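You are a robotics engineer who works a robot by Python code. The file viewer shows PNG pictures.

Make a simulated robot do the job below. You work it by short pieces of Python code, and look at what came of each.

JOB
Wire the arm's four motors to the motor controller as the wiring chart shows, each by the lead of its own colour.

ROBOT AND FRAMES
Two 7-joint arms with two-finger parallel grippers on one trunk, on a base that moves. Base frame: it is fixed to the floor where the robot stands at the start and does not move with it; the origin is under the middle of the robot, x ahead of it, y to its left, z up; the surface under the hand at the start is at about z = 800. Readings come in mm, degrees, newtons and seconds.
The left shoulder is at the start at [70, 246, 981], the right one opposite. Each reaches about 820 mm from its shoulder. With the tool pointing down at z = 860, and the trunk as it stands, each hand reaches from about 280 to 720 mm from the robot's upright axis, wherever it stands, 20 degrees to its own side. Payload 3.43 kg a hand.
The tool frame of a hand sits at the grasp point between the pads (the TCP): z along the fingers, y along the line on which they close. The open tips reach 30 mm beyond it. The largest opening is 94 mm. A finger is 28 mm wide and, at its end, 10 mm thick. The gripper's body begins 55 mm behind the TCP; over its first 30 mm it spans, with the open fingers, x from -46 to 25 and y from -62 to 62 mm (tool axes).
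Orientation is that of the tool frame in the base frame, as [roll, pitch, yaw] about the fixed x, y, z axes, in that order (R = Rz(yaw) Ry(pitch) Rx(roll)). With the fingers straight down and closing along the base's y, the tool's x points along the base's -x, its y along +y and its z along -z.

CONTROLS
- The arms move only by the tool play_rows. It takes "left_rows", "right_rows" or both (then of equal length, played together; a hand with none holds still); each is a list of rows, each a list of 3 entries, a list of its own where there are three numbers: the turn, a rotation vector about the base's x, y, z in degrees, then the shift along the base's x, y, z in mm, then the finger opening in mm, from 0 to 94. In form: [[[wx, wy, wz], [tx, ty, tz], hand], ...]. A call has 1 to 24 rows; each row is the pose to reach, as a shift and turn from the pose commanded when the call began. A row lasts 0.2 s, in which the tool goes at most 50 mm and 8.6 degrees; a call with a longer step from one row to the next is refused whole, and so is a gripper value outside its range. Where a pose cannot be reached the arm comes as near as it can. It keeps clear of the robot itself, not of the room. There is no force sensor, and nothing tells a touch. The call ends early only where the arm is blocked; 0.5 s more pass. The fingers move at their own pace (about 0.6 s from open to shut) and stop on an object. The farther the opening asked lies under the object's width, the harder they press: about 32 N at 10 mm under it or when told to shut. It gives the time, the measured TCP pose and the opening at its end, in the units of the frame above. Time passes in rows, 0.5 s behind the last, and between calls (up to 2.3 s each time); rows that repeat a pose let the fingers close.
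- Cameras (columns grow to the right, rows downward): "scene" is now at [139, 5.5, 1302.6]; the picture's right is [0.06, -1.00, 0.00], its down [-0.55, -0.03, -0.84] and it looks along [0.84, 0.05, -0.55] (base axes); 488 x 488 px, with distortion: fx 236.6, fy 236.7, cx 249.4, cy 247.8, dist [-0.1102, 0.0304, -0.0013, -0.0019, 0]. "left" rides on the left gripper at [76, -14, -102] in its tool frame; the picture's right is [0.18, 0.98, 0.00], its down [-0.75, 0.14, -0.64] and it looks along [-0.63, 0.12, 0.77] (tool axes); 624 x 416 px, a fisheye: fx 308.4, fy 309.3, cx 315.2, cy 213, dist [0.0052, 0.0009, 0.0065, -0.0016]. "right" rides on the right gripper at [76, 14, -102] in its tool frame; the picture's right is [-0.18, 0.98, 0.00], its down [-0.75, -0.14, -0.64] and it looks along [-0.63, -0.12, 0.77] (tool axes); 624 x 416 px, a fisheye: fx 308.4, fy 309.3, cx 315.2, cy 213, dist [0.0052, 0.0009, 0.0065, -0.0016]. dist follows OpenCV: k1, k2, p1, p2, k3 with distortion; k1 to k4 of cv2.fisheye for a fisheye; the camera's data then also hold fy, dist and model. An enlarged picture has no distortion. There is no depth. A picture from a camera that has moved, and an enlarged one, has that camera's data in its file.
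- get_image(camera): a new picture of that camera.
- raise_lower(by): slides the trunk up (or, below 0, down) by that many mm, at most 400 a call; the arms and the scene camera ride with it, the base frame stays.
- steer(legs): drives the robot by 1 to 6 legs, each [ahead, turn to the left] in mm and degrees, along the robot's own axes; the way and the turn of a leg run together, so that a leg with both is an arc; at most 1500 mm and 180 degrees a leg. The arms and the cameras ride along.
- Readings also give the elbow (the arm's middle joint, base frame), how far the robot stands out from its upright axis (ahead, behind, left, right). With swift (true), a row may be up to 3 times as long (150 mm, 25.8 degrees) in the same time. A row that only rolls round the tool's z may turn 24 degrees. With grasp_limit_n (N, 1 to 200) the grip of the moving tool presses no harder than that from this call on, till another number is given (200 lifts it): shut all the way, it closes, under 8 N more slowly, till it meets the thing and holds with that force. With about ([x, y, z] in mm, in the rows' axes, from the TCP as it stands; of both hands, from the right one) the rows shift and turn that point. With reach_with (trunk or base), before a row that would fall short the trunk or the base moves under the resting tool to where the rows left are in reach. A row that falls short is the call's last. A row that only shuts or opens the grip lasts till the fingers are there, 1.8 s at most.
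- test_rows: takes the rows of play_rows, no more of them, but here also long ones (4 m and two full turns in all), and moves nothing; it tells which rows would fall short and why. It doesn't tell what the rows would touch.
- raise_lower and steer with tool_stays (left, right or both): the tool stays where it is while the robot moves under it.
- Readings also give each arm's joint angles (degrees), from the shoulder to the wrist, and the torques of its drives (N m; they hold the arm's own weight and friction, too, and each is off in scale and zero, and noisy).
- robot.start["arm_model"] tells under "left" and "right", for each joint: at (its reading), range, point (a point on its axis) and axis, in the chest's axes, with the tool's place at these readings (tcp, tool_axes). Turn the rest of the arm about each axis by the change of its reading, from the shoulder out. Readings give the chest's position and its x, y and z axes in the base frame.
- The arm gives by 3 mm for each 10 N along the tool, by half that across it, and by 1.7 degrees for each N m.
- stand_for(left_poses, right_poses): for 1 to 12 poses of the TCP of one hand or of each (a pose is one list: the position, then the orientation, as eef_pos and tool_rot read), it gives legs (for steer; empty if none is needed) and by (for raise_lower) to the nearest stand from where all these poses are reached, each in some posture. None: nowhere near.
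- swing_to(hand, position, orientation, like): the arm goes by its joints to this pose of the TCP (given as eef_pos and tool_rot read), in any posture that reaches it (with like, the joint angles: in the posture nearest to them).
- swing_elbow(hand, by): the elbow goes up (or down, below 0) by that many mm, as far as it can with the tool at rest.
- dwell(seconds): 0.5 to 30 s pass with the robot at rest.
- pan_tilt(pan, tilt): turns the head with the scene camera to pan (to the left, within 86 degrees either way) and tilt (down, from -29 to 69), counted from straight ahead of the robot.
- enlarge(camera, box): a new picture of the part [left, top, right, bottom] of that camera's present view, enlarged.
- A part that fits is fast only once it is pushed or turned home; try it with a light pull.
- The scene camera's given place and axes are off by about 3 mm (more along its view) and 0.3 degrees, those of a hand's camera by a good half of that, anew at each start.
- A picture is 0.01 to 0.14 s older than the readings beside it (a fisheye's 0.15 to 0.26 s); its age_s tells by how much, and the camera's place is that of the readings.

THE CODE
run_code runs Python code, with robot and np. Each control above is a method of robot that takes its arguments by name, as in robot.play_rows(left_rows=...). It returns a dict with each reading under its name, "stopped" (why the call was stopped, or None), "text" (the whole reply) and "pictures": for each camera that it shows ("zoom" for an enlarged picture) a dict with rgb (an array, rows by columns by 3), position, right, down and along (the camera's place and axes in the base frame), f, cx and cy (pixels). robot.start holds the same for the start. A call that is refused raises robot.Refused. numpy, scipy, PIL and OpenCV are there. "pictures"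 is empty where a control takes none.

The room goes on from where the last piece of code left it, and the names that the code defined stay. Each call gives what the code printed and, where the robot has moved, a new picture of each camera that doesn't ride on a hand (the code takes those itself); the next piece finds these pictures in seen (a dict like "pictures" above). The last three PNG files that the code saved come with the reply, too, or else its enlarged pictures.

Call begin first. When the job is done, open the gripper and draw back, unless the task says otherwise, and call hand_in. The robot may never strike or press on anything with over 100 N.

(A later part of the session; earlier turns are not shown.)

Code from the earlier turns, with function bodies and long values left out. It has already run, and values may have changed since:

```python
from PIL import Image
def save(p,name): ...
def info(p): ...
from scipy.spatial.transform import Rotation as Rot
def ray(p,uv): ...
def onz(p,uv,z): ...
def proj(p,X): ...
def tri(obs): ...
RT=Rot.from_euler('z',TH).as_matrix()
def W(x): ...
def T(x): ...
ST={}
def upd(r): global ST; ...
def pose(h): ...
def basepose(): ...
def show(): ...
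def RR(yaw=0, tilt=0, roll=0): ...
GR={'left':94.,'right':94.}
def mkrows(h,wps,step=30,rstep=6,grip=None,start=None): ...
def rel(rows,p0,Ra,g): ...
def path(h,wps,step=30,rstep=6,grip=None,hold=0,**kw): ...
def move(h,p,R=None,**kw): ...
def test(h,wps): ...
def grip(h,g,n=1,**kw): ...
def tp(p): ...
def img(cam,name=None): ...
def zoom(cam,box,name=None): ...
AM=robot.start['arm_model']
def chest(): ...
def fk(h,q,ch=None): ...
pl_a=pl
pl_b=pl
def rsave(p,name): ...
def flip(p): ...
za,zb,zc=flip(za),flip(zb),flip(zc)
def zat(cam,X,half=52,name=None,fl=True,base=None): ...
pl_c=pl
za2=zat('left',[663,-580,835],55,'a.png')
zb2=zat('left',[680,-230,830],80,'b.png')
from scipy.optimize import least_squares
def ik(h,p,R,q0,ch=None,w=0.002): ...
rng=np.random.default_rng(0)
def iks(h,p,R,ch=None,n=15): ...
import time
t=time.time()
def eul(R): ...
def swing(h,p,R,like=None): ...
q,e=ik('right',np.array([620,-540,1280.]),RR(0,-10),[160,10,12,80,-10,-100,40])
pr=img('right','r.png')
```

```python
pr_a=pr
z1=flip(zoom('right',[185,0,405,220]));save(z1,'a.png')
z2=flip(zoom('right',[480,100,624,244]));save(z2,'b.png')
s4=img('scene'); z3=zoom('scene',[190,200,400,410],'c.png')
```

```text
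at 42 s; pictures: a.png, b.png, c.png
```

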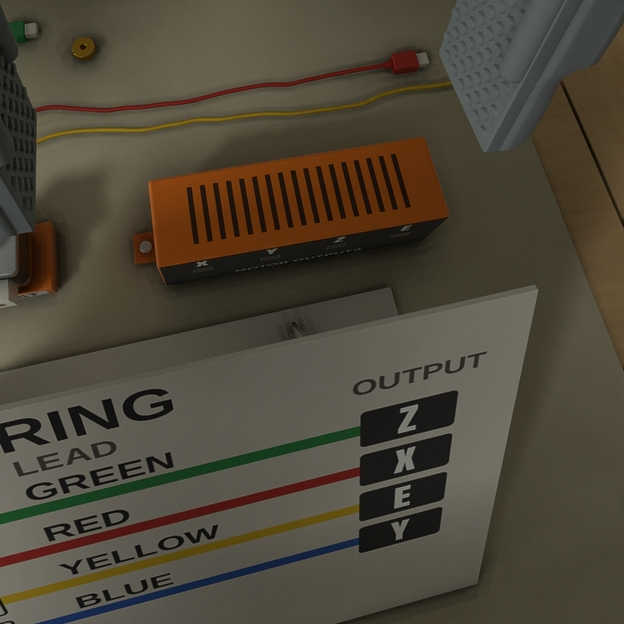

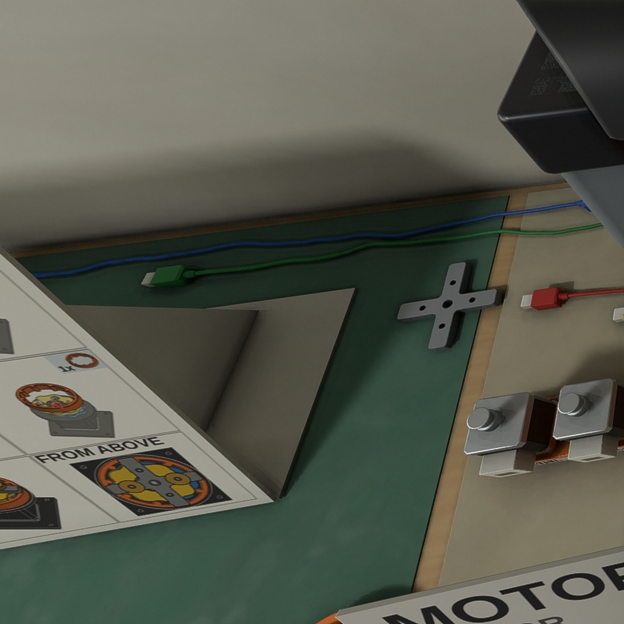

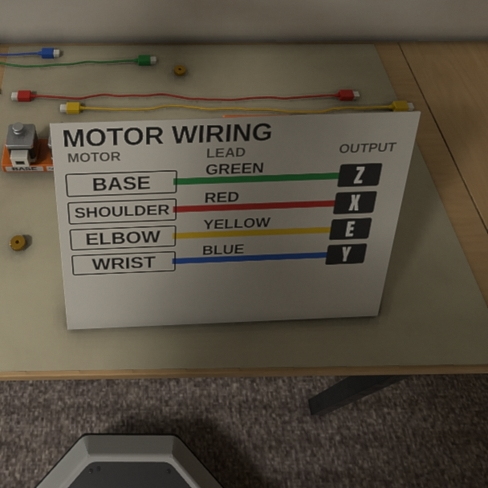

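```python
ZT=802
print('chart TR',tri([(z1,(537,288)),(z3,(420,112))]))
print('chart BR',tri([(z1,(478,584)),(z3,(378,316))]))
print('chart TL',tri([(z2,(340,613)),(z3,(50,124))]))
print('chart BL',onz(z3,(68,329),ZT),onz(z3,(378,316),ZT))
print('plate BR',onz(z1,(389,288),805),'gusset',onz(z1,(291,316),805))
for nm,a,b in [('X',(202,270),(350,293)),('Y',(270,258),(384,246)),('Z',(336,246),(412,209)),('E',(401,235),(437,175)),('TFL',(157,265),(342,223)),('TFR',(448,216),(461,83)),('TBL',(149,182),(148,180)),('TBR',(425,139),(318,56))]:
    print(nm,*tri([(z1,a),(za,b)]))
for nm,uv in [('blue',(50,53)),('green',(146,60)),('red L',(23,96)),('red R',(347,95)),('yel L',(72,108)),('yel R',(401,106)),('pulley',(180,69)),('pulley2',(17,241)),('edge',(0,372)),('edge',(487,368)),('back edge',(200,44))]:
    print(nm,onz(z3,uv,ZT+6))
for nm,uv in [('green L',(168,277)),('blue cable',(35,276)),('plate',(354,289)),('cross back',(459,263)),('cross',(448,304)),('back',(300,220)),('red L',(548,298))]:
    print(nm,onz(z2,uv,ZT+5))
```

```text
chart TR (array([ 586.02, -675.44, 1060.08]), array([0.7, 0.7]))
chart BR (array([ 432.61, -678.09,  798.69]), array([1.29, 1.29]))
chart TL (array([ 578.4 , -249.26, 1058.59]), array([0.67, 0.67]))
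chart BL [ 424.25 -252.06  802.  ] [ 432.1  -675.23  802.  ]
plate BR [ 625.47 -671.59  805.  ] gusset [ 619.25 -588.77  805.  ]
X [ 658.54 -524.69  849.31] [0.3 0.3]
Y [ 658.04 -576.86  849.76] [0.44 0.44]
Z [ 657.84 -628.85  848.99] [0.41 0.41]
E [ 657.18 -680.92  849.12] [0.67 0.67]
TFL [ 660.51 -494.05  882.86] [0.76 0.76]
TFR [ 658.21 -710.04  882.6 ] [0.41 0.41]
TBL [ 722.7  -494.81  881.41] [0.63 0.63]
TBR [ 719.99 -712.1   881.29] [1.23 1.23]
blue [ 935.35 -187.4   808.  ]
green [ 912.6  -374.76  808.  ]
red L [ 827.38 -146.89  808.  ]
red R [ 817.19 -739.26  808.  ]
yel L [ 797.65 -237.87  808.  ]
yel R [ 789.68 -829.17  808.  ]
pulley [ 887.73 -438.76  808.  ]
pulley2 [ 548.23 -169.63  808.  ]
edge [ 372.68 -169.21  808.  ]
edge [ 364.1  -791.51  808.  ]
back edge [ 953.88 -483.73  808.  ]
green L [915.85 212.52 807.  ]
blue cable [938.71 338.04 807.  ]
plate [871.46  30.88 807.  ]
cross back [883.37 -63.27 807.  ]
cross [839.31 -63.07 807.  ]
back [962.69 109.84 807.  ]
red L [ 829.02 -157.69  807.  ]
at 42 s; pictures: none, as the robot has not moved
```

```python
Rk=RR(0,-55)
print(test('left',[([520,-80,1100],Rk)]))
move('left',[520,-80,1100],Rk);show()
pl=img('left');save(pl,'l.png')
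```

```text
every row is in reach
left [ 522.17  -79.83 1101.1 ] x [-0.57 -0.    0.82] z [-0.82  0.01 -0.57] grip 94.0 q [135.4, 1.6, -1.6, 88.2, 44.8, -128.3, 45.2] elbow [ 411.68  -87.06 1415.9 ]
right [ 620.78 -541.54 1279.2 ] x [-0.99  0.    0.17] z [-0.17  0.   -0.99] grip 94.1 q [153.3, 11.4, 22.9, 74.6, 21.2, -114.7, 55.2] elbow [ 329.7  -629.96 1471.7 ]
base [ 113.5 -334.6   -1. ] chest z 1230.5 t 44.1
at 44 s; pictures: scene, l.png
```

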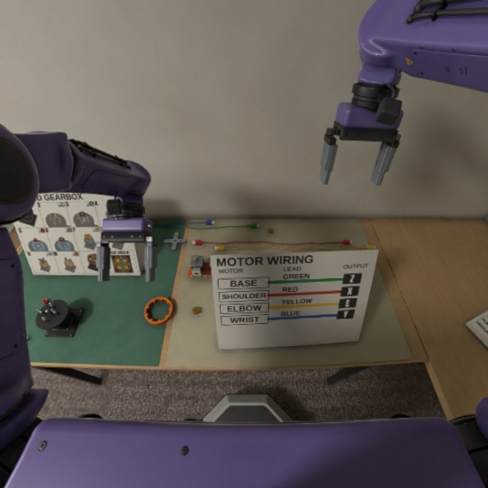

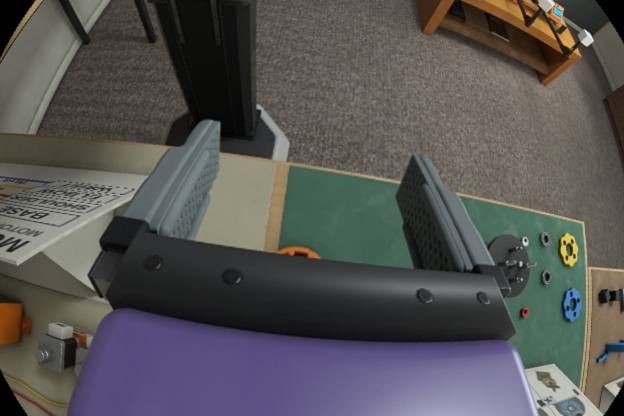

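```python
pk1=pl
Rk=RR(35,-75)
print(test('left',[([470,-60,1050],Rk)]))
move('left',[470,-60,1050],Rk);show()
pk2=img('left','l.png')
```

```text
every row is in reach
left [ 469.73  -59.06 1049.5 ] x [-0.22 -0.15  0.97] z [-0.79 -0.56 -0.26] grip 94.0 q [126.8, 17.1, -9.6, 94.1, 63.8, -130.7, 58.3] elbow [ 426.16   -6.87 1372.2 ]
right [ 620.91 -541.48 1279.1 ] x [-0.99  0.    0.17] z [-0.17  0.   -0.99] grip 94.1 q [153.3, 11.4, 22.9, 74.6, 21.2, -114.7, 55.2] elbow [ 329.7  -629.96 1471.7 ]
base [ 113.5 -334.6   -1. ] chest z 1230.5 t 46.2
at 46 s; pictures: scene, l.png
```

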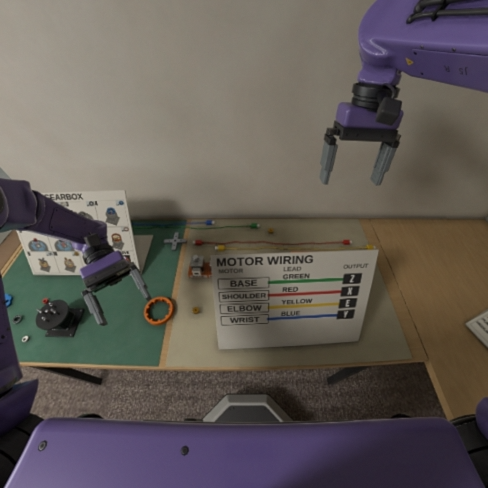

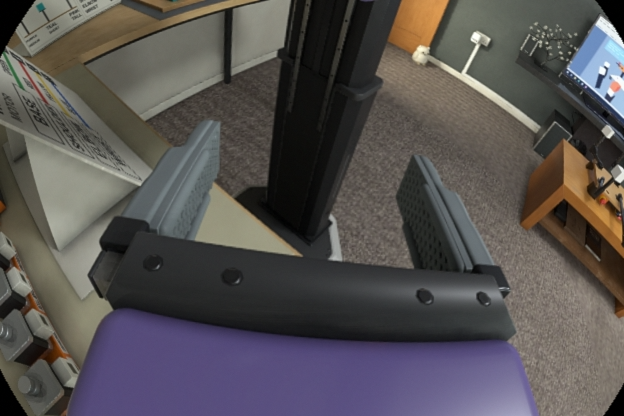

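```python
print('col base FL',tri([(pk1,(243,137)),(pk2,(309,243))]))
print('collar FL',tri([(pk1,(238,5)),(pk2,(349,92))]))
def onplane(p,uv,ax,val):
    d=ray(p,uv); return p['position']+d*((val-p['position'][ax])/d[...,ax:ax+1])
Rk=RR(35,-100)
print(test('left',[([470,-60,1080],Rk)]))
```

```text
col base FL (array([-183.06, -327.42, -194.33]), array([0.02, 0.02]))
collar FL (array([ 110.1 , -223.72,  867.19]), array([0.01, 0.01]))
every row is in reach
at 46 s; pictures: scene
```

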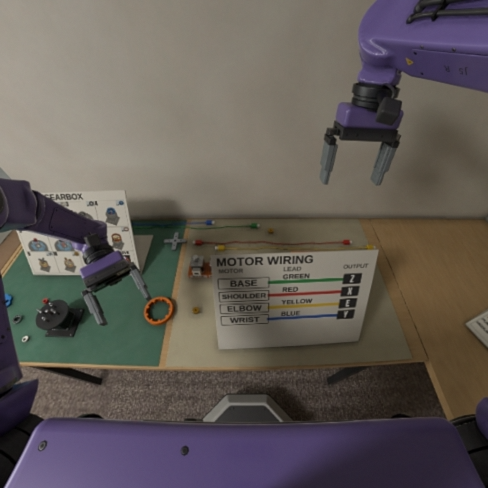

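```python
move('left',[470,-60,1080],Rk);show()
pk3=img('left');save(flip(pk3),'l.png')
for z in (150,200,250): print(onz(pk2,(309,243),z),onz(pk2,(268,208),z),onz(pk2,(329,224),z))
```

```text
left [ 467.73  -61.18 1083.1 ] x [0.13 0.08 0.99] z [-0.8  -0.58  0.16] grip 94.0 q [109.5, 53.5, 31.2, 89.0, 76.5, -163.4, 121.8] elbow [ 376.47  129.95 1268.4 ]
right [ 621.21 -541.81 1278.8 ] x [-0.99  0.    0.17] z [-0.17  0.   -0.99] grip 94.1 q [153.3, 11.3, 22.9, 74.7, 21.1, -114.5, 55.1] elbow [ 329.72 -629.65 1472.  ]
base [ 113.5 -334.6   -1. ] chest z 1229.8 t 48.7
[   2.65 -250.23  150.  ] [  -5.35 -467.17  150.  ] [-119.63 -245.58  150.  ]
[  29.63 -239.02  200.  ] [  22.02 -445.13  200.  ] [ -86.55 -234.6   200.  ]
[  56.6  -227.81  250.  ] [  49.39 -423.08  250.  ] [ -53.47 -223.63  250.  ]
at 49 s; pictures: scene, l.png
```

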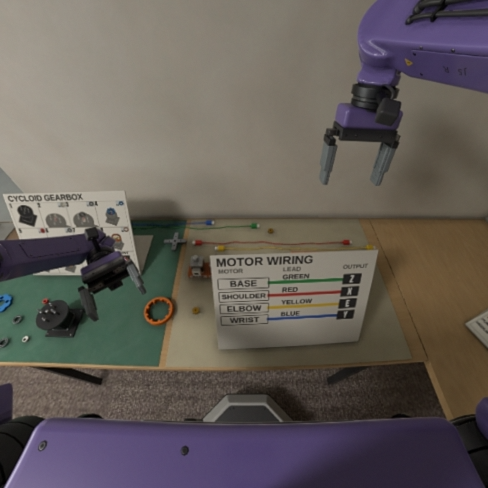

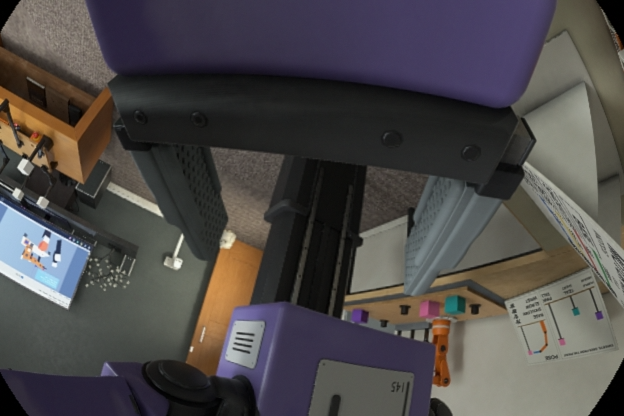

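```python
f3=flip(pk3)
for uv in [(281,303),(434,343),(234,310)]:
    print(onplane(f3,uv,0,236),onplane(f3,uv,1,-185))
print(tri([(f3,(290,205)),(pk2,(349,92))]))
path('left',[([500,-60,1100],RR(20,-50)),([600,-80,1150],RR(0,0))]);show()
```

```text
[ 236.   -174.81 1071.35] [ 215.94 -185.   1067.04]
[ 236.   -495.06 1067.81] [ 446.48 -185.   1115.3 ]
[ 236.   -119.63 1097.21] [  44.89 -185.   1071.02]
(array([  91.24, -225.78,  854.92]), array([6.11, 6.11]))
left [ 467.6   -59.31 1082.4 ] x [0.14 0.09 0.99] z [-0.8  -0.58  0.16] grip 94.0 q [109.5, 53.5, 31.2, 89.0, 76.4, -163.4, 121.7] elbow [ 376.47  129.95 1268.4 ]
right [ 619.1  -539.49 1280.9 ] x [-0.99  0.    0.17] z [-0.17  0.   -0.99] grip 94.1 q [153.3, 11.3, 22.9, 74.7, 21.1, -114.5, 55.1] elbow [ 329.72 -629.65 1472.  ]
base [ 113.5 -334.6   -1. ] chest z 1230.9 t 49.1
at 49 s; pictures: scene
```

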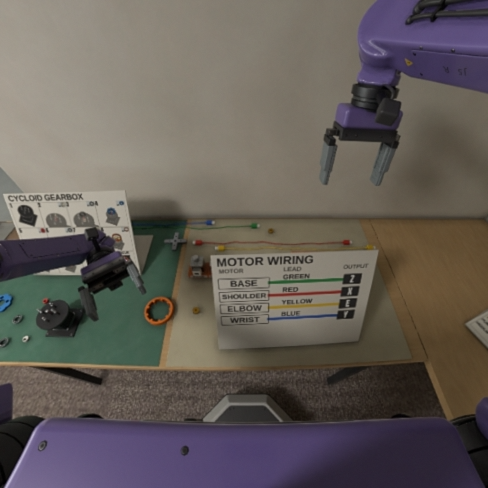

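```python
print(ST['stopped'])
print(test('left',[([500,-60,1100],RR(20,-50)),([600,-80,1150],RR(0,0))]))
print(test('left',[([470,-60,1050],RR(35,-75))]))
print([k for k in ST])
```

```text
None
every row is in reach
every row is in reach
['stopped', 'time', 'left_eef_pos', 'left_tool_rot', 'left_grip_width', 'left_joint angles', 'left_joint torques', 'left_elbow', 'right_eef_pos', 'right_tool_rot', 'right_grip_width', 'right_joint angles', 'right_joint torques', 'right_elbow', 'trunk travel left (down, up)', 'robot x, y, heading', 'stands out', 'chest position', 'chest axes', 'head pan, tilt', "left joints allow a turn about the tool's z of", 'left hand out of reach, approached as far as the arm can']
at 49 s; pictures: scene
```

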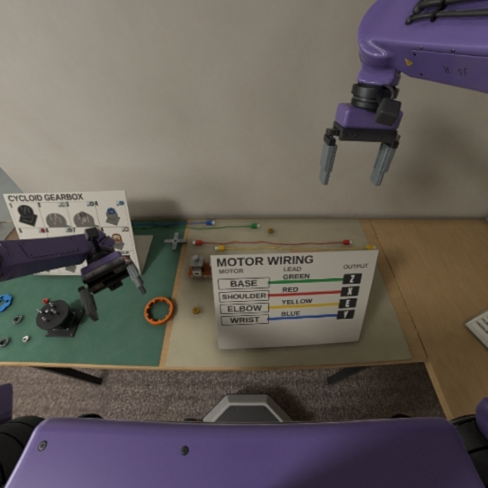

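```python
print(ST['left hand out of reach, approached as far as the arm can'], ST["left joints allow a turn about the tool's z of"])
STD=set(robot.start.keys())
def upd(r):
    global ST
    ST={**{k:v for k,v in ST.items() if k in STD},**{k:v for k,v in r.items() if k not in('pictures','text')}}
    r['bad']=bool(r.get('stopped'))
    if r.get('stopped'): print('STOPPED:',r['stopped'])
    for k in r:
        if k not in STD and k!='bad':
            if 'allow a turn' in k: continue
            print('NOTE',k,r[k])
            if 'reach' in k or 'short' in k or 'block' in k: r['bad']=True
    return r
def path(h,wps,step=30,rstep=6,grip=None,hold=0,**kw):
    if grip is not None: GR[h]=grip
    p0,Ra=pose(h)
    rows=mkrows(h,wps,step,rstep); rows+= [rows[-1]]*hold
    while rows:
        ch,rows=rows[:24],rows[24:]
        r=upd(robot.play_rows(**{h+'_rows':rel(ch,p0,Ra,GR[h])},**kw))
        if r['bad']: return False
        p0,Ra=ch[-1]
    return True
ok=path('left',[([470,-60,1050],RR(35,-75))]);show()
if ok: path('left',[([520,-80,1100],RR(0,-55)),([600,-80,1150],RR(0,0))]);show()
```

```text
row 1 (row 1: joint 6 at its end (1 is at the shoulder); short by 5.0 mm and 5.0 degrees) [300.0, -50.0]
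left [ 470.51  -60.65 1048.5 ] x [-0.21 -0.14  0.97] z [-0.79 -0.55 -0.25] grip 94.0 q [114.8, 57.8, 34.5, 93.3, 32.3, -131.5, 96.4] elbow [ 356.27  142.29 1277.4 ]
right [ 620.19 -540.02 1280.1 ] x [-0.99  0.    0.17] z [-0.17  0.   -0.99] grip 94.1 q [153.3, 11.3, 22.9, 74.5, 21.4, -114.9, 55.3] elbow [ 328.53 -627.47 1470.8 ]
base [ 113.5 -334.6   -1. ] chest z 1229.6 t 50.5
left [ 600.19  -80.28 1152.  ] x [-1.    0.   -0.01] z [ 0.01 -0.   -1.  ] grip 94.0 q [121.2, 58.8, 71.0, 105.6, -35.1, -114.1, 83.6] elbow [ 343.92  140.87 1309.8 ]
right [ 620.3  -539.74 1280.1 ] x [-0.99  0.    0.17] z [-0.17  0.   -0.99] grip 94.1 q [153.3, 11.3, 22.9, 74.5, 21.4, -114.9, 55.3] elbow [ 329.71 -631.04 1470.6 ]
base [ 113.5 -334.6   -1. ] chest z 1229.8 t 54.4
at 54 s; pictures: scene
```

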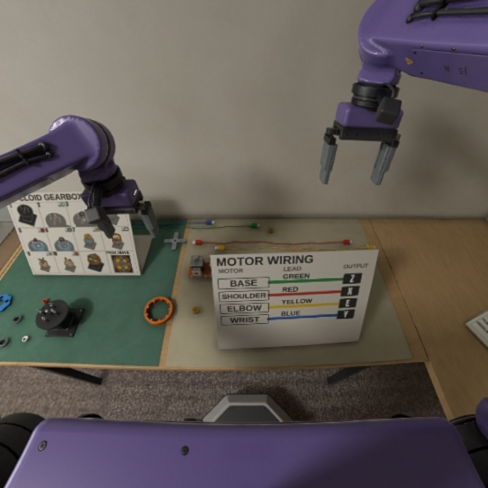

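```python
CMD={}
def sync(h=None):
    for k in ([h] if h else ['left','right']): CMD[k]=pose(k)
def paths(wd,step=30,rstep=6,hold=0,**kw):
    # wd: {hand:[(p,R),...]} same number of waypoints for both hands
    hs=list(wd);n=len(wd[hs[0]]);cur={h:CMD[h] for h in hs};rows={h:[] for h in hs}
    for i in range(n):
        seg={};m=1
        for h in hs:
            p,R=wd[h][i];pc,Rc=cur[h];p=pc if p is None else np.array(p,float);R=Rc if R is None else R
            rv=Rot.from_matrix(R@Rc.T).as_rotvec();seg[h]=(p,R,rv)
            m=max(m,int(np.ceil(max(np.linalg.norm(p-pc)/step,np.degrees(np.linalg.norm(rv))/rstep)-1e-6)))
        for h in hs:
            p,R,rv=seg[h];pc,Rc=cur[h]
            for j in range(1,m+1): rows[h].append((pc+(p-pc)*j/m,Rot.from_rotvec(rv*j/m).as_matrix()@Rc))
            cur[h]=(p,R)
    for h in hs: rows[h]+=[rows[h][-1]]*hold
    N=len(rows[hs[0]])
    for s in range(0,N,24):
        a={h+'_rows':rel(rows[h][s:s+24],*CMD[h],GR[h]) for h in hs}
        t=robot.test_rows(**a)['text']
        if 'fall short' in t: print('TEST:',t); return False
        r=upd(robot.play_rows(**a,**kw))
        if r['bad']:
            for h in hs: sync(h)
            return False
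        for h in hs: CMD[h]=rows[h][s:s+24][-1]
    return True
def path(h,wps,grip=None,**kw):
    if grip is not None: GR[h]=grip
    return paths({h:wps},**kw)
def move(h,p,R=None,**kw): return path(h,[(p,R)],**kw)
def dmove(h,d,**kw): return move(h,CMD[h][0]+np.array(d,float),**kw)
def test(h,wps):
    rows=[(np.array(p,float),R) for p,R in wps]
    return robot.test_rows(**{h+'_rows':rel(rows,*CMD[h],GR[h])})['text']
sync()
paths({'left':[([540,-110,1240],RR(0,0))],'right':[([540,-560,1240],RR(0,0))]})
r=upd(robot.swing_elbow(hand='left',by=130));show()
r=upd(robot.raise_lower(by=15));show()
r=upd(robot.steer(legs=[[0,-41],[215,0],[0,41.3]]));sync();show()
```

```text
NOTE left hand out of reach, approached as far as the arm can row 1
left [ 538.42 -108.45 1241.4 ] x [-1.   -0.01  0.  ] z [-0. -0. -1.] grip 94.0 q [167.8, 40.1, 31.5, 110.7, -10.0, -99.8, 69.7] elbow [ 264.05   84.   1450.6 ]
right [ 540.19 -562.09 1239.6 ] x [-1.  0.  0.] z [-0. -0. -1.] grip 94.1 q [169.5, 30.1, 26.0, 108.2, -4.6, -93.1, 58.8] elbow [ 246.85 -717.2  1476.2 ]
base [ 113.5 -334.6   -1. ] chest z 1230.0 t 58.2
left [ 539.06 -110.41 1255.8 ] x [-1.   -0.01  0.  ] z [-0. -0. -1.] grip 94.0 q [168.0, 39.7, 31.4, 110.6, -9.6, -99.8, 69.5] elbow [ 266.23   80.79 1468.1 ]
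right [ 540.64 -560.65 1255.  ] x [-1.  0.  0.] z [-0. -0. -1.] grip 94.1 q [169.5, 30.3, 26.2, 108.1, -4.5, -93.5, 59.1] elbow [ 248.17 -717.39 1489.1 ]
base [ 113.5 -334.6   -1. ] chest z 1243.0 t 59.3
left [ 696.2  -254.17 1256.9 ] x [-1. -0.  0.] z [-0.  0. -1.] grip 94.0 q [168.2, 39.6, 31.3, 110.5, -9.4, -99.8, 69.4] elbow [ 423.22  -61.19 1466.2 ]
right [ 694.92 -706.84 1254.8 ] x [-1.    0.01  0.  ] z [-0. -0. -1.] grip 94.1 q [169.8, 30.3, 26.1, 108.3, -4.6, -93.2, 58.9] elbow [ 402.9  -860.75 1491.8 ]
base [ 270.1 -474.5   -1.5] chest z 1244.1 t 65.2
at 65 s; pictures: scene
```

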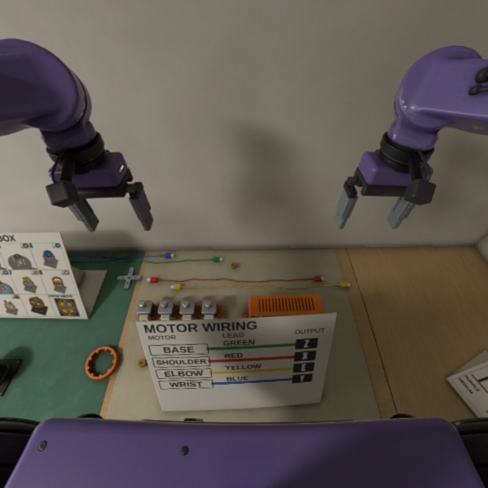

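```python
paths({'left':[([700,-270,1160],RR(-20,-15))],'right':[([700,-680,1160],RR(20,-15))]})
pl=img('left');pr=img('right');s5=img('scene')
pl=flip(pl) ;pr=flip(pr)
save(pl,'l.png');save(pr,'r.png')
z3=zoom('scene',[125,225,365,465],'c.png');show()
```

```text
left [ 702.5  -270.01 1157.5 ] x [-0.91  0.33  0.26] z [-0.24  0.09 -0.97] grip 94.0 q [144.5, 39.0, 40.6, 107.8, -14.0, -104.5, 58.0] elbow [ 505.47  -70.35 1425.  ]
right [ 702.17 -678.76 1159.6 ] x [-0.91 -0.33  0.26] z [-0.25 -0.09 -0.97] grip 94.1 q [148.1, 27.1, 34.2, 104.2, -7.9, -96.8, 47.0] elbow [ 494.13 -845.94 1457.2 ]
base [ 270.1 -474.5   -1.5] chest z 1244.2 t 67.8
at 68 s; pictures: scene, l.png, r.png, c.png
```

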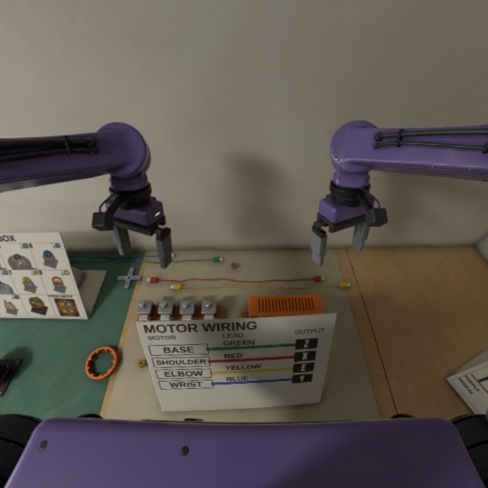

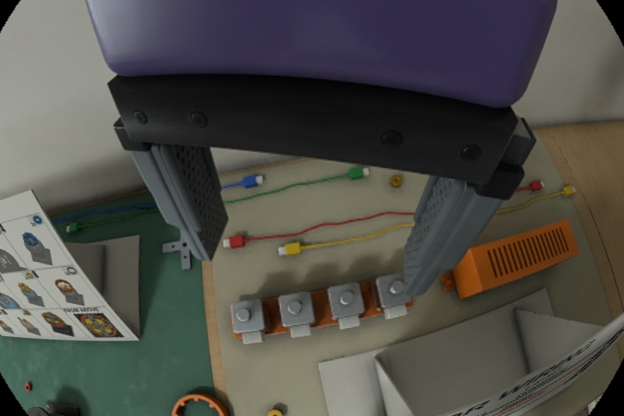

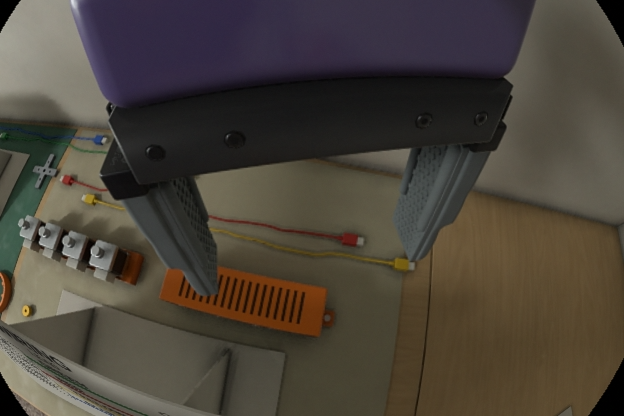

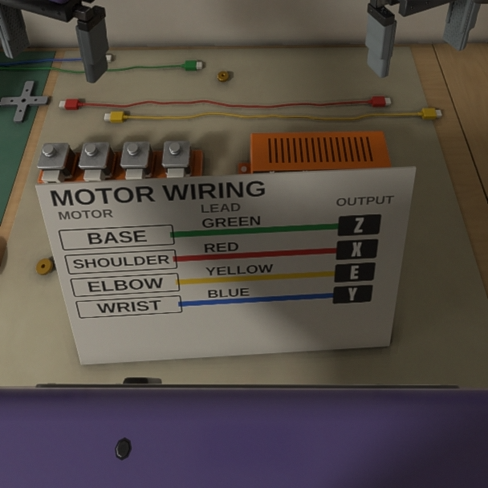

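```python
for nm,o in [('red L',[(pl,(236,242)),(pr,(68,180)),(z3,(72,104))]),('yel L',[(pl,(292,248)),(pr,(90,199)),(z3,(116,116))]),('red R',[(pl,(535,185)),(pr,(350,239)),(z3,(378,101))]),('yel R',[(pl,(568,190)),(pr,(401,264)),(z3,(429,113))]),('blue',[(pl,(251,181)),(pr,(100,140))]),('green',[(pl,(356,173)),(z3,(191,65))]),
   ('plate L',[(pl,(319,362)),(pr,(60,290))]),('plate R',[(pl,(546,289)),(pr,(286,351))]),('gus L',[(pl,(375,357)),(pr,(96,306))]),('gus R',[(pl,(519,306)),(pr,(230,349))]),('pul2',[(pl,(295,308)),(pr,(44,230)),(z3,(91,150))]),('ctrl TBR',[(pl,(570,220)),(pr,(326,288)),(z3,(383,131))]),('pulley',[(pl,(275,414)),(pr,(27,310)),(z3,(44,266))])]:
    print(nm,*tri(o))
print('chart top',onz(z3,(36,184),1059),onz(z3,(415,167),1059),'bottom',onz(z3,(80,364),802),onz(z3,(390,347),802))
```

```text
red L [ 831.54 -148.72  798.83] [3.48 1.84 5.07]
yel L [ 801.47 -240.57  803.88] [3.57 2.33 5.48]
red R [ 822.55 -741.19  805.58] [1.72 2.29 3.79]
yel R [ 792.61 -830.19  809.34] [1.81 1.71 3.4 ]
blue [ 938.75 -189.27  801.16] [0.72 0.72]
green [ 905.9  -372.76  820.92] [0.9 0.9]
plate L [ 617.09 -255.03  809.42] [1.61 1.61]
plate R [ 627.98 -674.15  802.97] [3.85 3.85]
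gus L [ 611.15 -338.47  797.29] [3.22 3.22]
gus R [ 616.89 -594.08  815.38] [0.72 0.72]
pul2 [ 699.19 -235.83  882.34] [4.06 3.37 4.79]
ctrl TBR [ 719.94 -709.11  885.71] [2.28 3.69 3.73]
pulley [ 547.1  -172.35  803.29] [4.16 1.67 5.21]
chart top [ 577.66 -244.88 1059.  ] [ 585.97 -672.6  1059.  ] bottom [ 423.18 -247.6   802.  ] [ 430.84 -674.08  802.  ]
at 68 s; pictures: none, as the robot has not moved
```

```python
move('left',[650,-120,1180],RR(0,0))
Rc=RR(91.1,0,30.8);print(Rc)
edge=np.array([582.,-461,1059]);fz=Rc[:,2]
ok=path('right',[([660,-560,1190],RR(60,0,15)),(edge-fz*65,Rc)],grip=40);show()
pr=flip(img('right'));save(pr,'r.png')
```

```text
[[ 0.02 -0.86 -0.51]
 [-1.   -0.02 -0.01]
 [ 0.    0.51 -0.86]]
left [ 651.08 -119.97 1177.8 ] x [-1.  0. -0.] z [ 0. -0. -1.] grip 94.0 q [169.2, 87.4, 32.4, 123.7, -25.2, -135.1, 88.6] elbow [ 385.86   52.95 1263.8 ]
right [ 617.8  -459.62 1113.  ] x [ 0.02 -1.   -0.  ] z [-0.51 -0.01 -0.86] grip 40.4 q [120.5, 9.2, 63.8, 94.7, -0.1, -99.0, 3.0] elbow [ 589.35 -751.7  1376.8 ]
base [ 270.1 -474.5   -1.6] chest z 1243.8 t 73.0
at 73 s; pictures: scene, r.png
```

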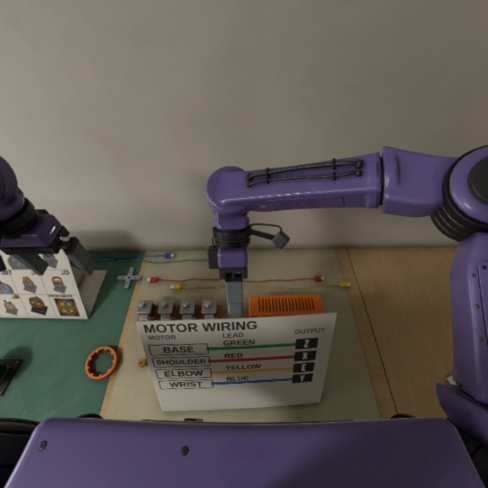

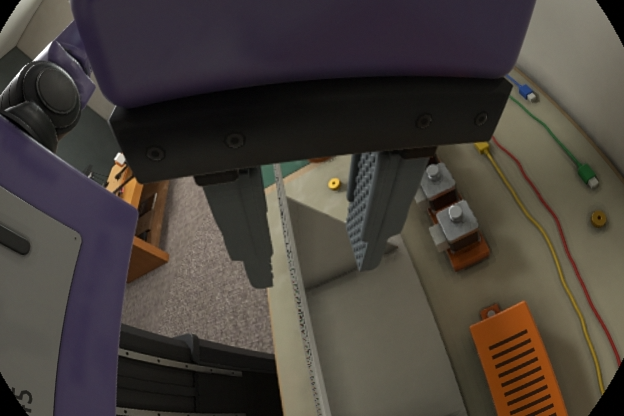

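```python
def totool(h,X): p,R=pose(h); return (np.array(X)-p)@R
zz=zat('right',edge,70,'a.png')
print(proj(zz,edge),proj(zz,edge+fz*100),proj(zz,edge+fz*290))
```

```text
[313.77 284.13] [319.21 493.33] [323.81 669.66]
at 73 s; pictures: a.png
```

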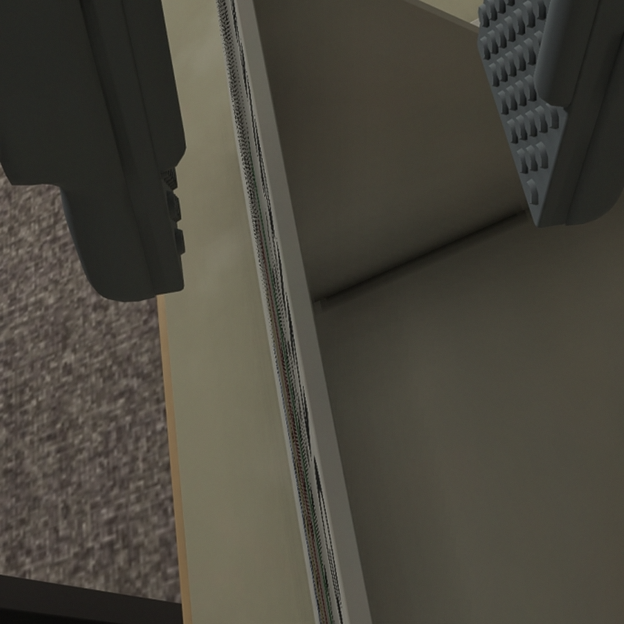

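```python
e2=edge+Rc[:,1]*2.0
move('right',e2+fz*12,Rc,step=20)
before=zoom('scene',[125,290,365,440])
print(grip('right',0,n=1,grasp_limit_n=25)); print(ST['right_joint torques'])
dmove('right',-fz*6,step=3);print(ST['right_joint torques'],ST['right_grip_width'])
after=zoom('scene',[125,290,365,440])
Image.fromarray(np.vstack([before['rgb'],after['rgb']])).save('a.png')
pr=flip(img('right'));save(pr,'r.png');show()
```

```text
7.4
[15.84, 2.6, 3.43, -4.89, -0.14, 0.31, 0.18]
[17.21, 3.38, 4.82, -4.35, 0.51, 0.07, 0.22] 7.3
left [ 653.21 -119.18 1177.2 ] x [-1.  0. -0.] z [ 0. -0. -1.] grip 94.0 q [169.3, 87.3, 32.4, 123.6, -25.0, -135.1, 88.7] elbow [ 385.86   52.95 1263.8 ]
right [ 579.62 -461.54 1054.1 ] x [ 0.02 -1.   -0.  ] z [-0.51 -0.01 -0.86] grip 7.3 q [117.0, 9.2, 61.4, 103.6, -10.5, -85.4, 1.3] elbow [ 599.5  -752.09 1360.1 ]
base [ 270.1 -474.5   -1.5] chest z 1243.1 t 77.3
at 77 s; pictures: scene, a.png, r.png
```

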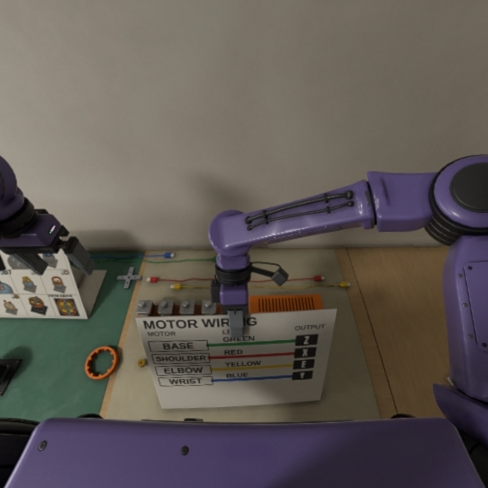

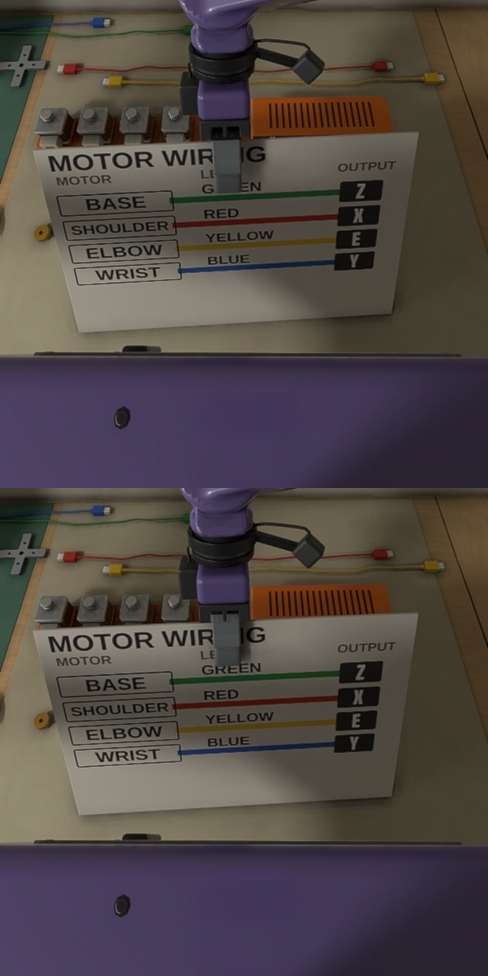

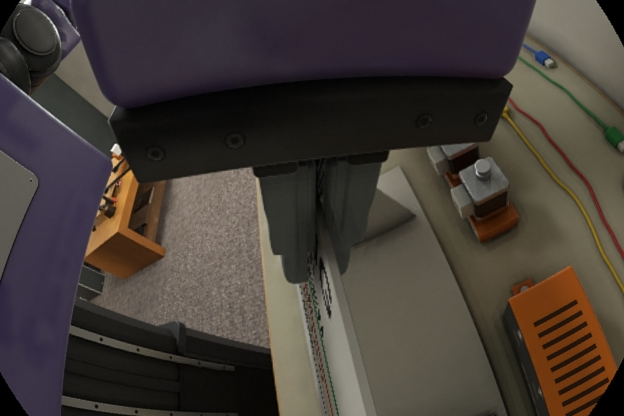

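```python
chart_grasp=e2+fz*12
move('right',chart_grasp+np.array([0,0,9]),step=4)
move('right',chart_grasp+np.array([-70,0,9]),step=10)
pr=flip(img('right'));save(pr,'r.png');show()
z3=zoom('scene',[125,225,365,465],'c.png')
```

```text
left [ 652.15 -118.88 1176.3 ] x [-1.  0. -0.] z [ 0. -0. -1.] grip 94.0 q [169.2, 87.5, 32.4, 123.7, -25.2, -135.1, 88.6] elbow [ 385.86   52.95 1263.8 ]
right [ 506.49 -460.1  1057.6 ] x [ 0.02 -1.   -0.  ] z [-0.51 -0.01 -0.86] grip 7.3 q [119.7, 10.3, 64.2, 116.8, -14.2, -75.7, 6.7] elbow [ 591.29 -757.49 1374.9 ]
base [ 270.  -474.4   -1.5] chest z 1242.2 t 80.0
at 80 s; pictures: scene, r.png, c.png
```

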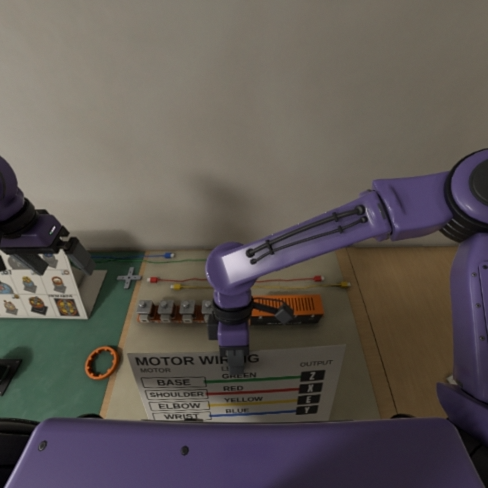

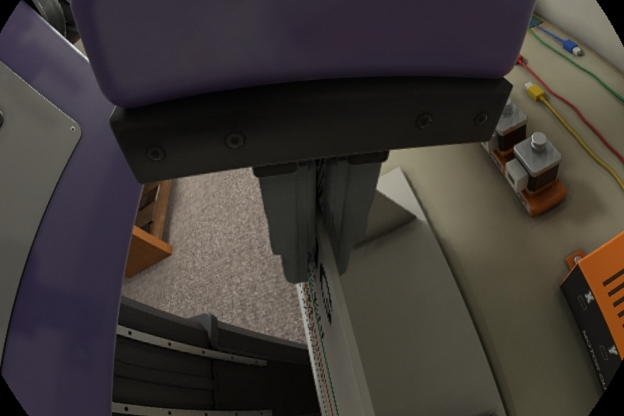

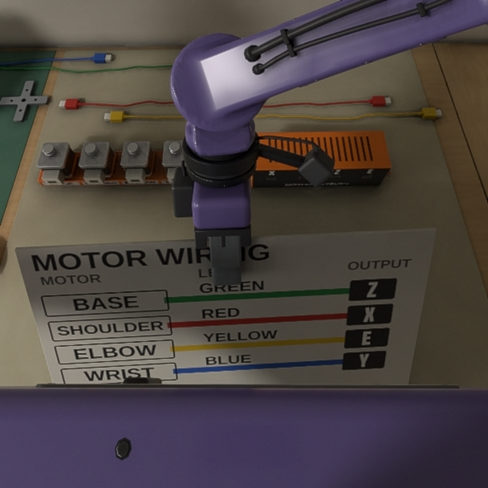

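```python
move('right',chart_grasp+np.array([-70,0,-0.5]),step=3)
grip('right',36)
dmove('right',-fz*85,step=15)
pr=flip(img('right'));save(pr,'r.png');show()
z3=zoom('scene',[125,225,365,465],'c.png')
```

```text
left [ 653.32 -119.44 1177.6 ] x [-1.  0. -0.] z [ 0. -0. -1.] grip 94.0 q [169.1, 87.6, 32.3, 123.8, -25.5, -134.9, 88.6] elbow [ 385.08   57.86 1267.2 ]
right [ 549.55 -458.89 1123.3 ] x [ 0.02 -1.   -0.  ] z [-0.51 -0.01 -0.86] grip 36.4 q [124.2, 12.3, 67.3, 108.4, -2.4, -90.5, 7.7] elbow [ 577.28 -769.54 1396.9 ]
base [ 270.  -474.4   -1.5] chest z 1244.6 t 83.7
at 84 s; pictures: scene, r.png, c.png
```

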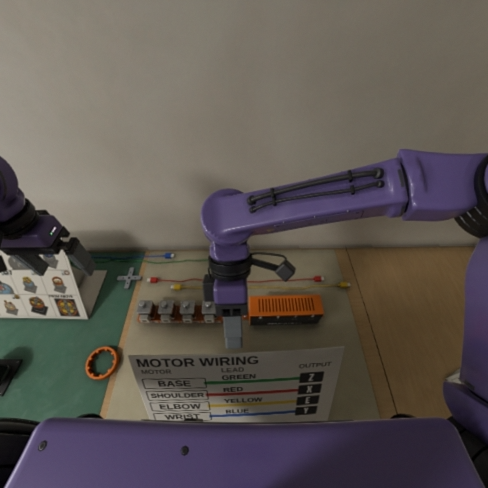

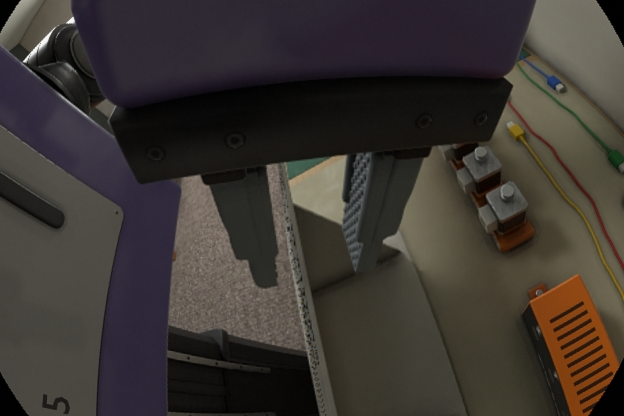

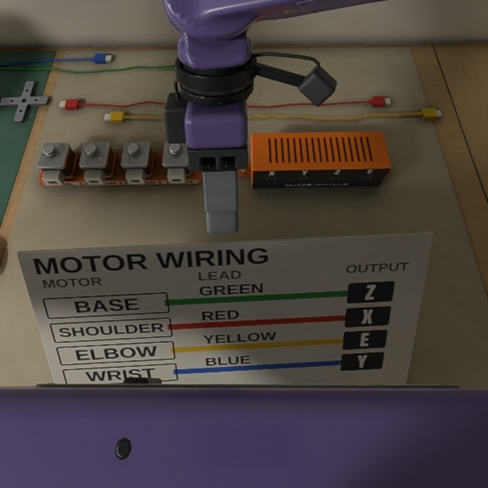

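```python
GR['left']=40;GR['right']=40
ok=paths({'right':[([680,-620,1130],RR(30,0,5)),([770,-780,1020],RR(-45,0)),([792,-828,900],RR(-90,0))],'left':[([720,-170,1120],RR(20,0)),([780,-220,1020],RR(55,0)),([801,-243,900],RR(90,0))]});show()
pl=flip(img('left'));pr=flip(img('right'));save(pl,'l.png');save(pr,'r.png')
```

```text
left [ 803.81 -242.49  898.  ] x [-0. -1. -0.] z [-0.01  0.   -1.  ] grip 40.6 q [110.7, 32.3, 33.0, 90.4, -51.5, -55.0, 145.3] elbow [ 592.92  -97.08 1306.8 ]
right [ 793.47 -826.9   900.5 ] x [ 0.  1. -0.] z [-0.  0. -1.] grip 40.1 q [119.7, 19.9, 4.2, 86.8, -13.9, -39.8, 103.7] elbow [ 582.8  -827.77 1352.5 ]
base [ 270.1 -474.5   -1.6] chest z 1243.6 t 91.9
at 92 s; pictures: scene, l.png, r.png
```

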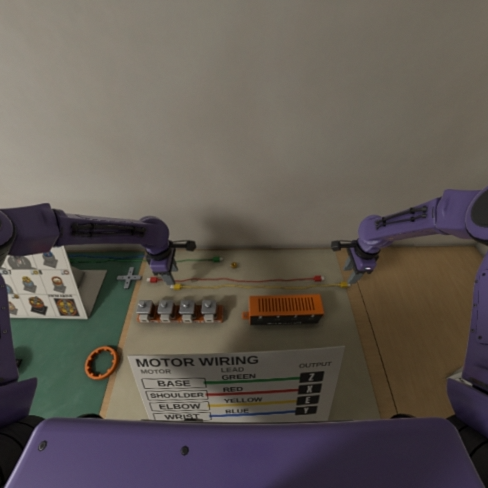

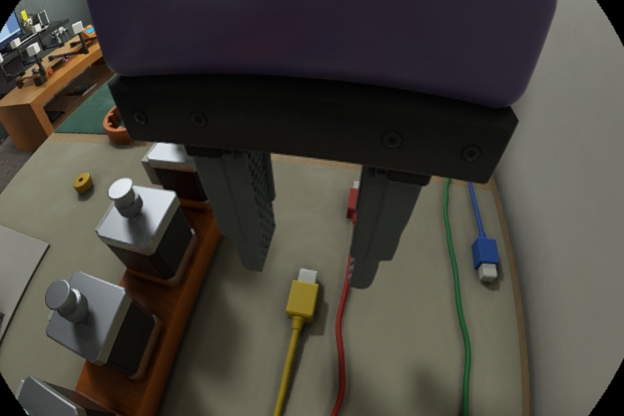

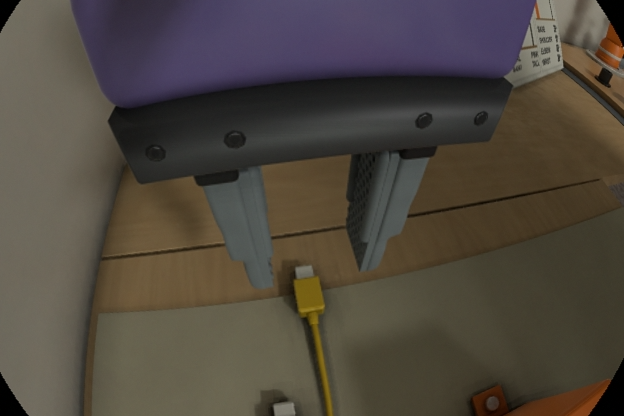

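```python
def cam_from_cmd(h,p):
    # replace the noisy read pose by the tracked commanded pose
    pr_,Rr=pose(h);pc,Rc_=CMD[h];D=Rc_@Rr.T;q=dict(p)
    q['pos_read']=p['position'];q['tool']=(pr_.copy(),Rr.copy());q['cmd']=(pc.copy(),Rc_.copy())
    return q
def zh(h,X,half=52,name=None):
    z=zat(h,X,half,name); return cam_from_cmd(h,z)
YL=np.array([801,-241,810.]);YR=np.array([792,-830,810.])
A1=zh('left',YL,40);B1=zh('right',YR,40)
paths({'left':[([801,-200,880],RR(90,-8))],'right':[([792,-870,880],RR(-90,-8))]},hold=1)
A2=zh('left',YL,45);B2=zh('right',YR,45)
paths({'left':[([801,-265,860],RR(90,15))],'right':[([792,-806,860],RR(-90,15))]},hold=1)
A3=zh('left',YL,45);B3=zh('right',YR,45)
def cat(ps,name,ax=1): Image.fromarray(np.concatenate([p['rgb'] for p in ps],ax)).save(name)
cat([A1,B1],'a.png');cat([A2,B2],'b.png');cat([A3,B3],'c.png');show()
```

```text
left [ 803.31 -265.89  856.9 ] x [-0.   -0.97 -0.26] z [ 0.    0.26 -0.97] grip 40.6 q [104.9, 15.4, 28.5, 83.2, -54.9, -58.6, 160.1] elbow [ 630.09 -177.68 1292.9 ]
right [ 793.43 -804.89  861.5 ] x [ 0.    0.97 -0.26] z [ 0.   -0.26 -0.97] grip 40.1 q [112.2, 0.1, -2.8, 84.3, -17.1, -34.5, 119.1] elbow [ 610.38 -734.   1324.7 ]
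base [ 270.  -474.4   -1.6] chest z 1243.4 t 94.4
at 94 s; pictures: scene, a.png, b.png, c.png
```

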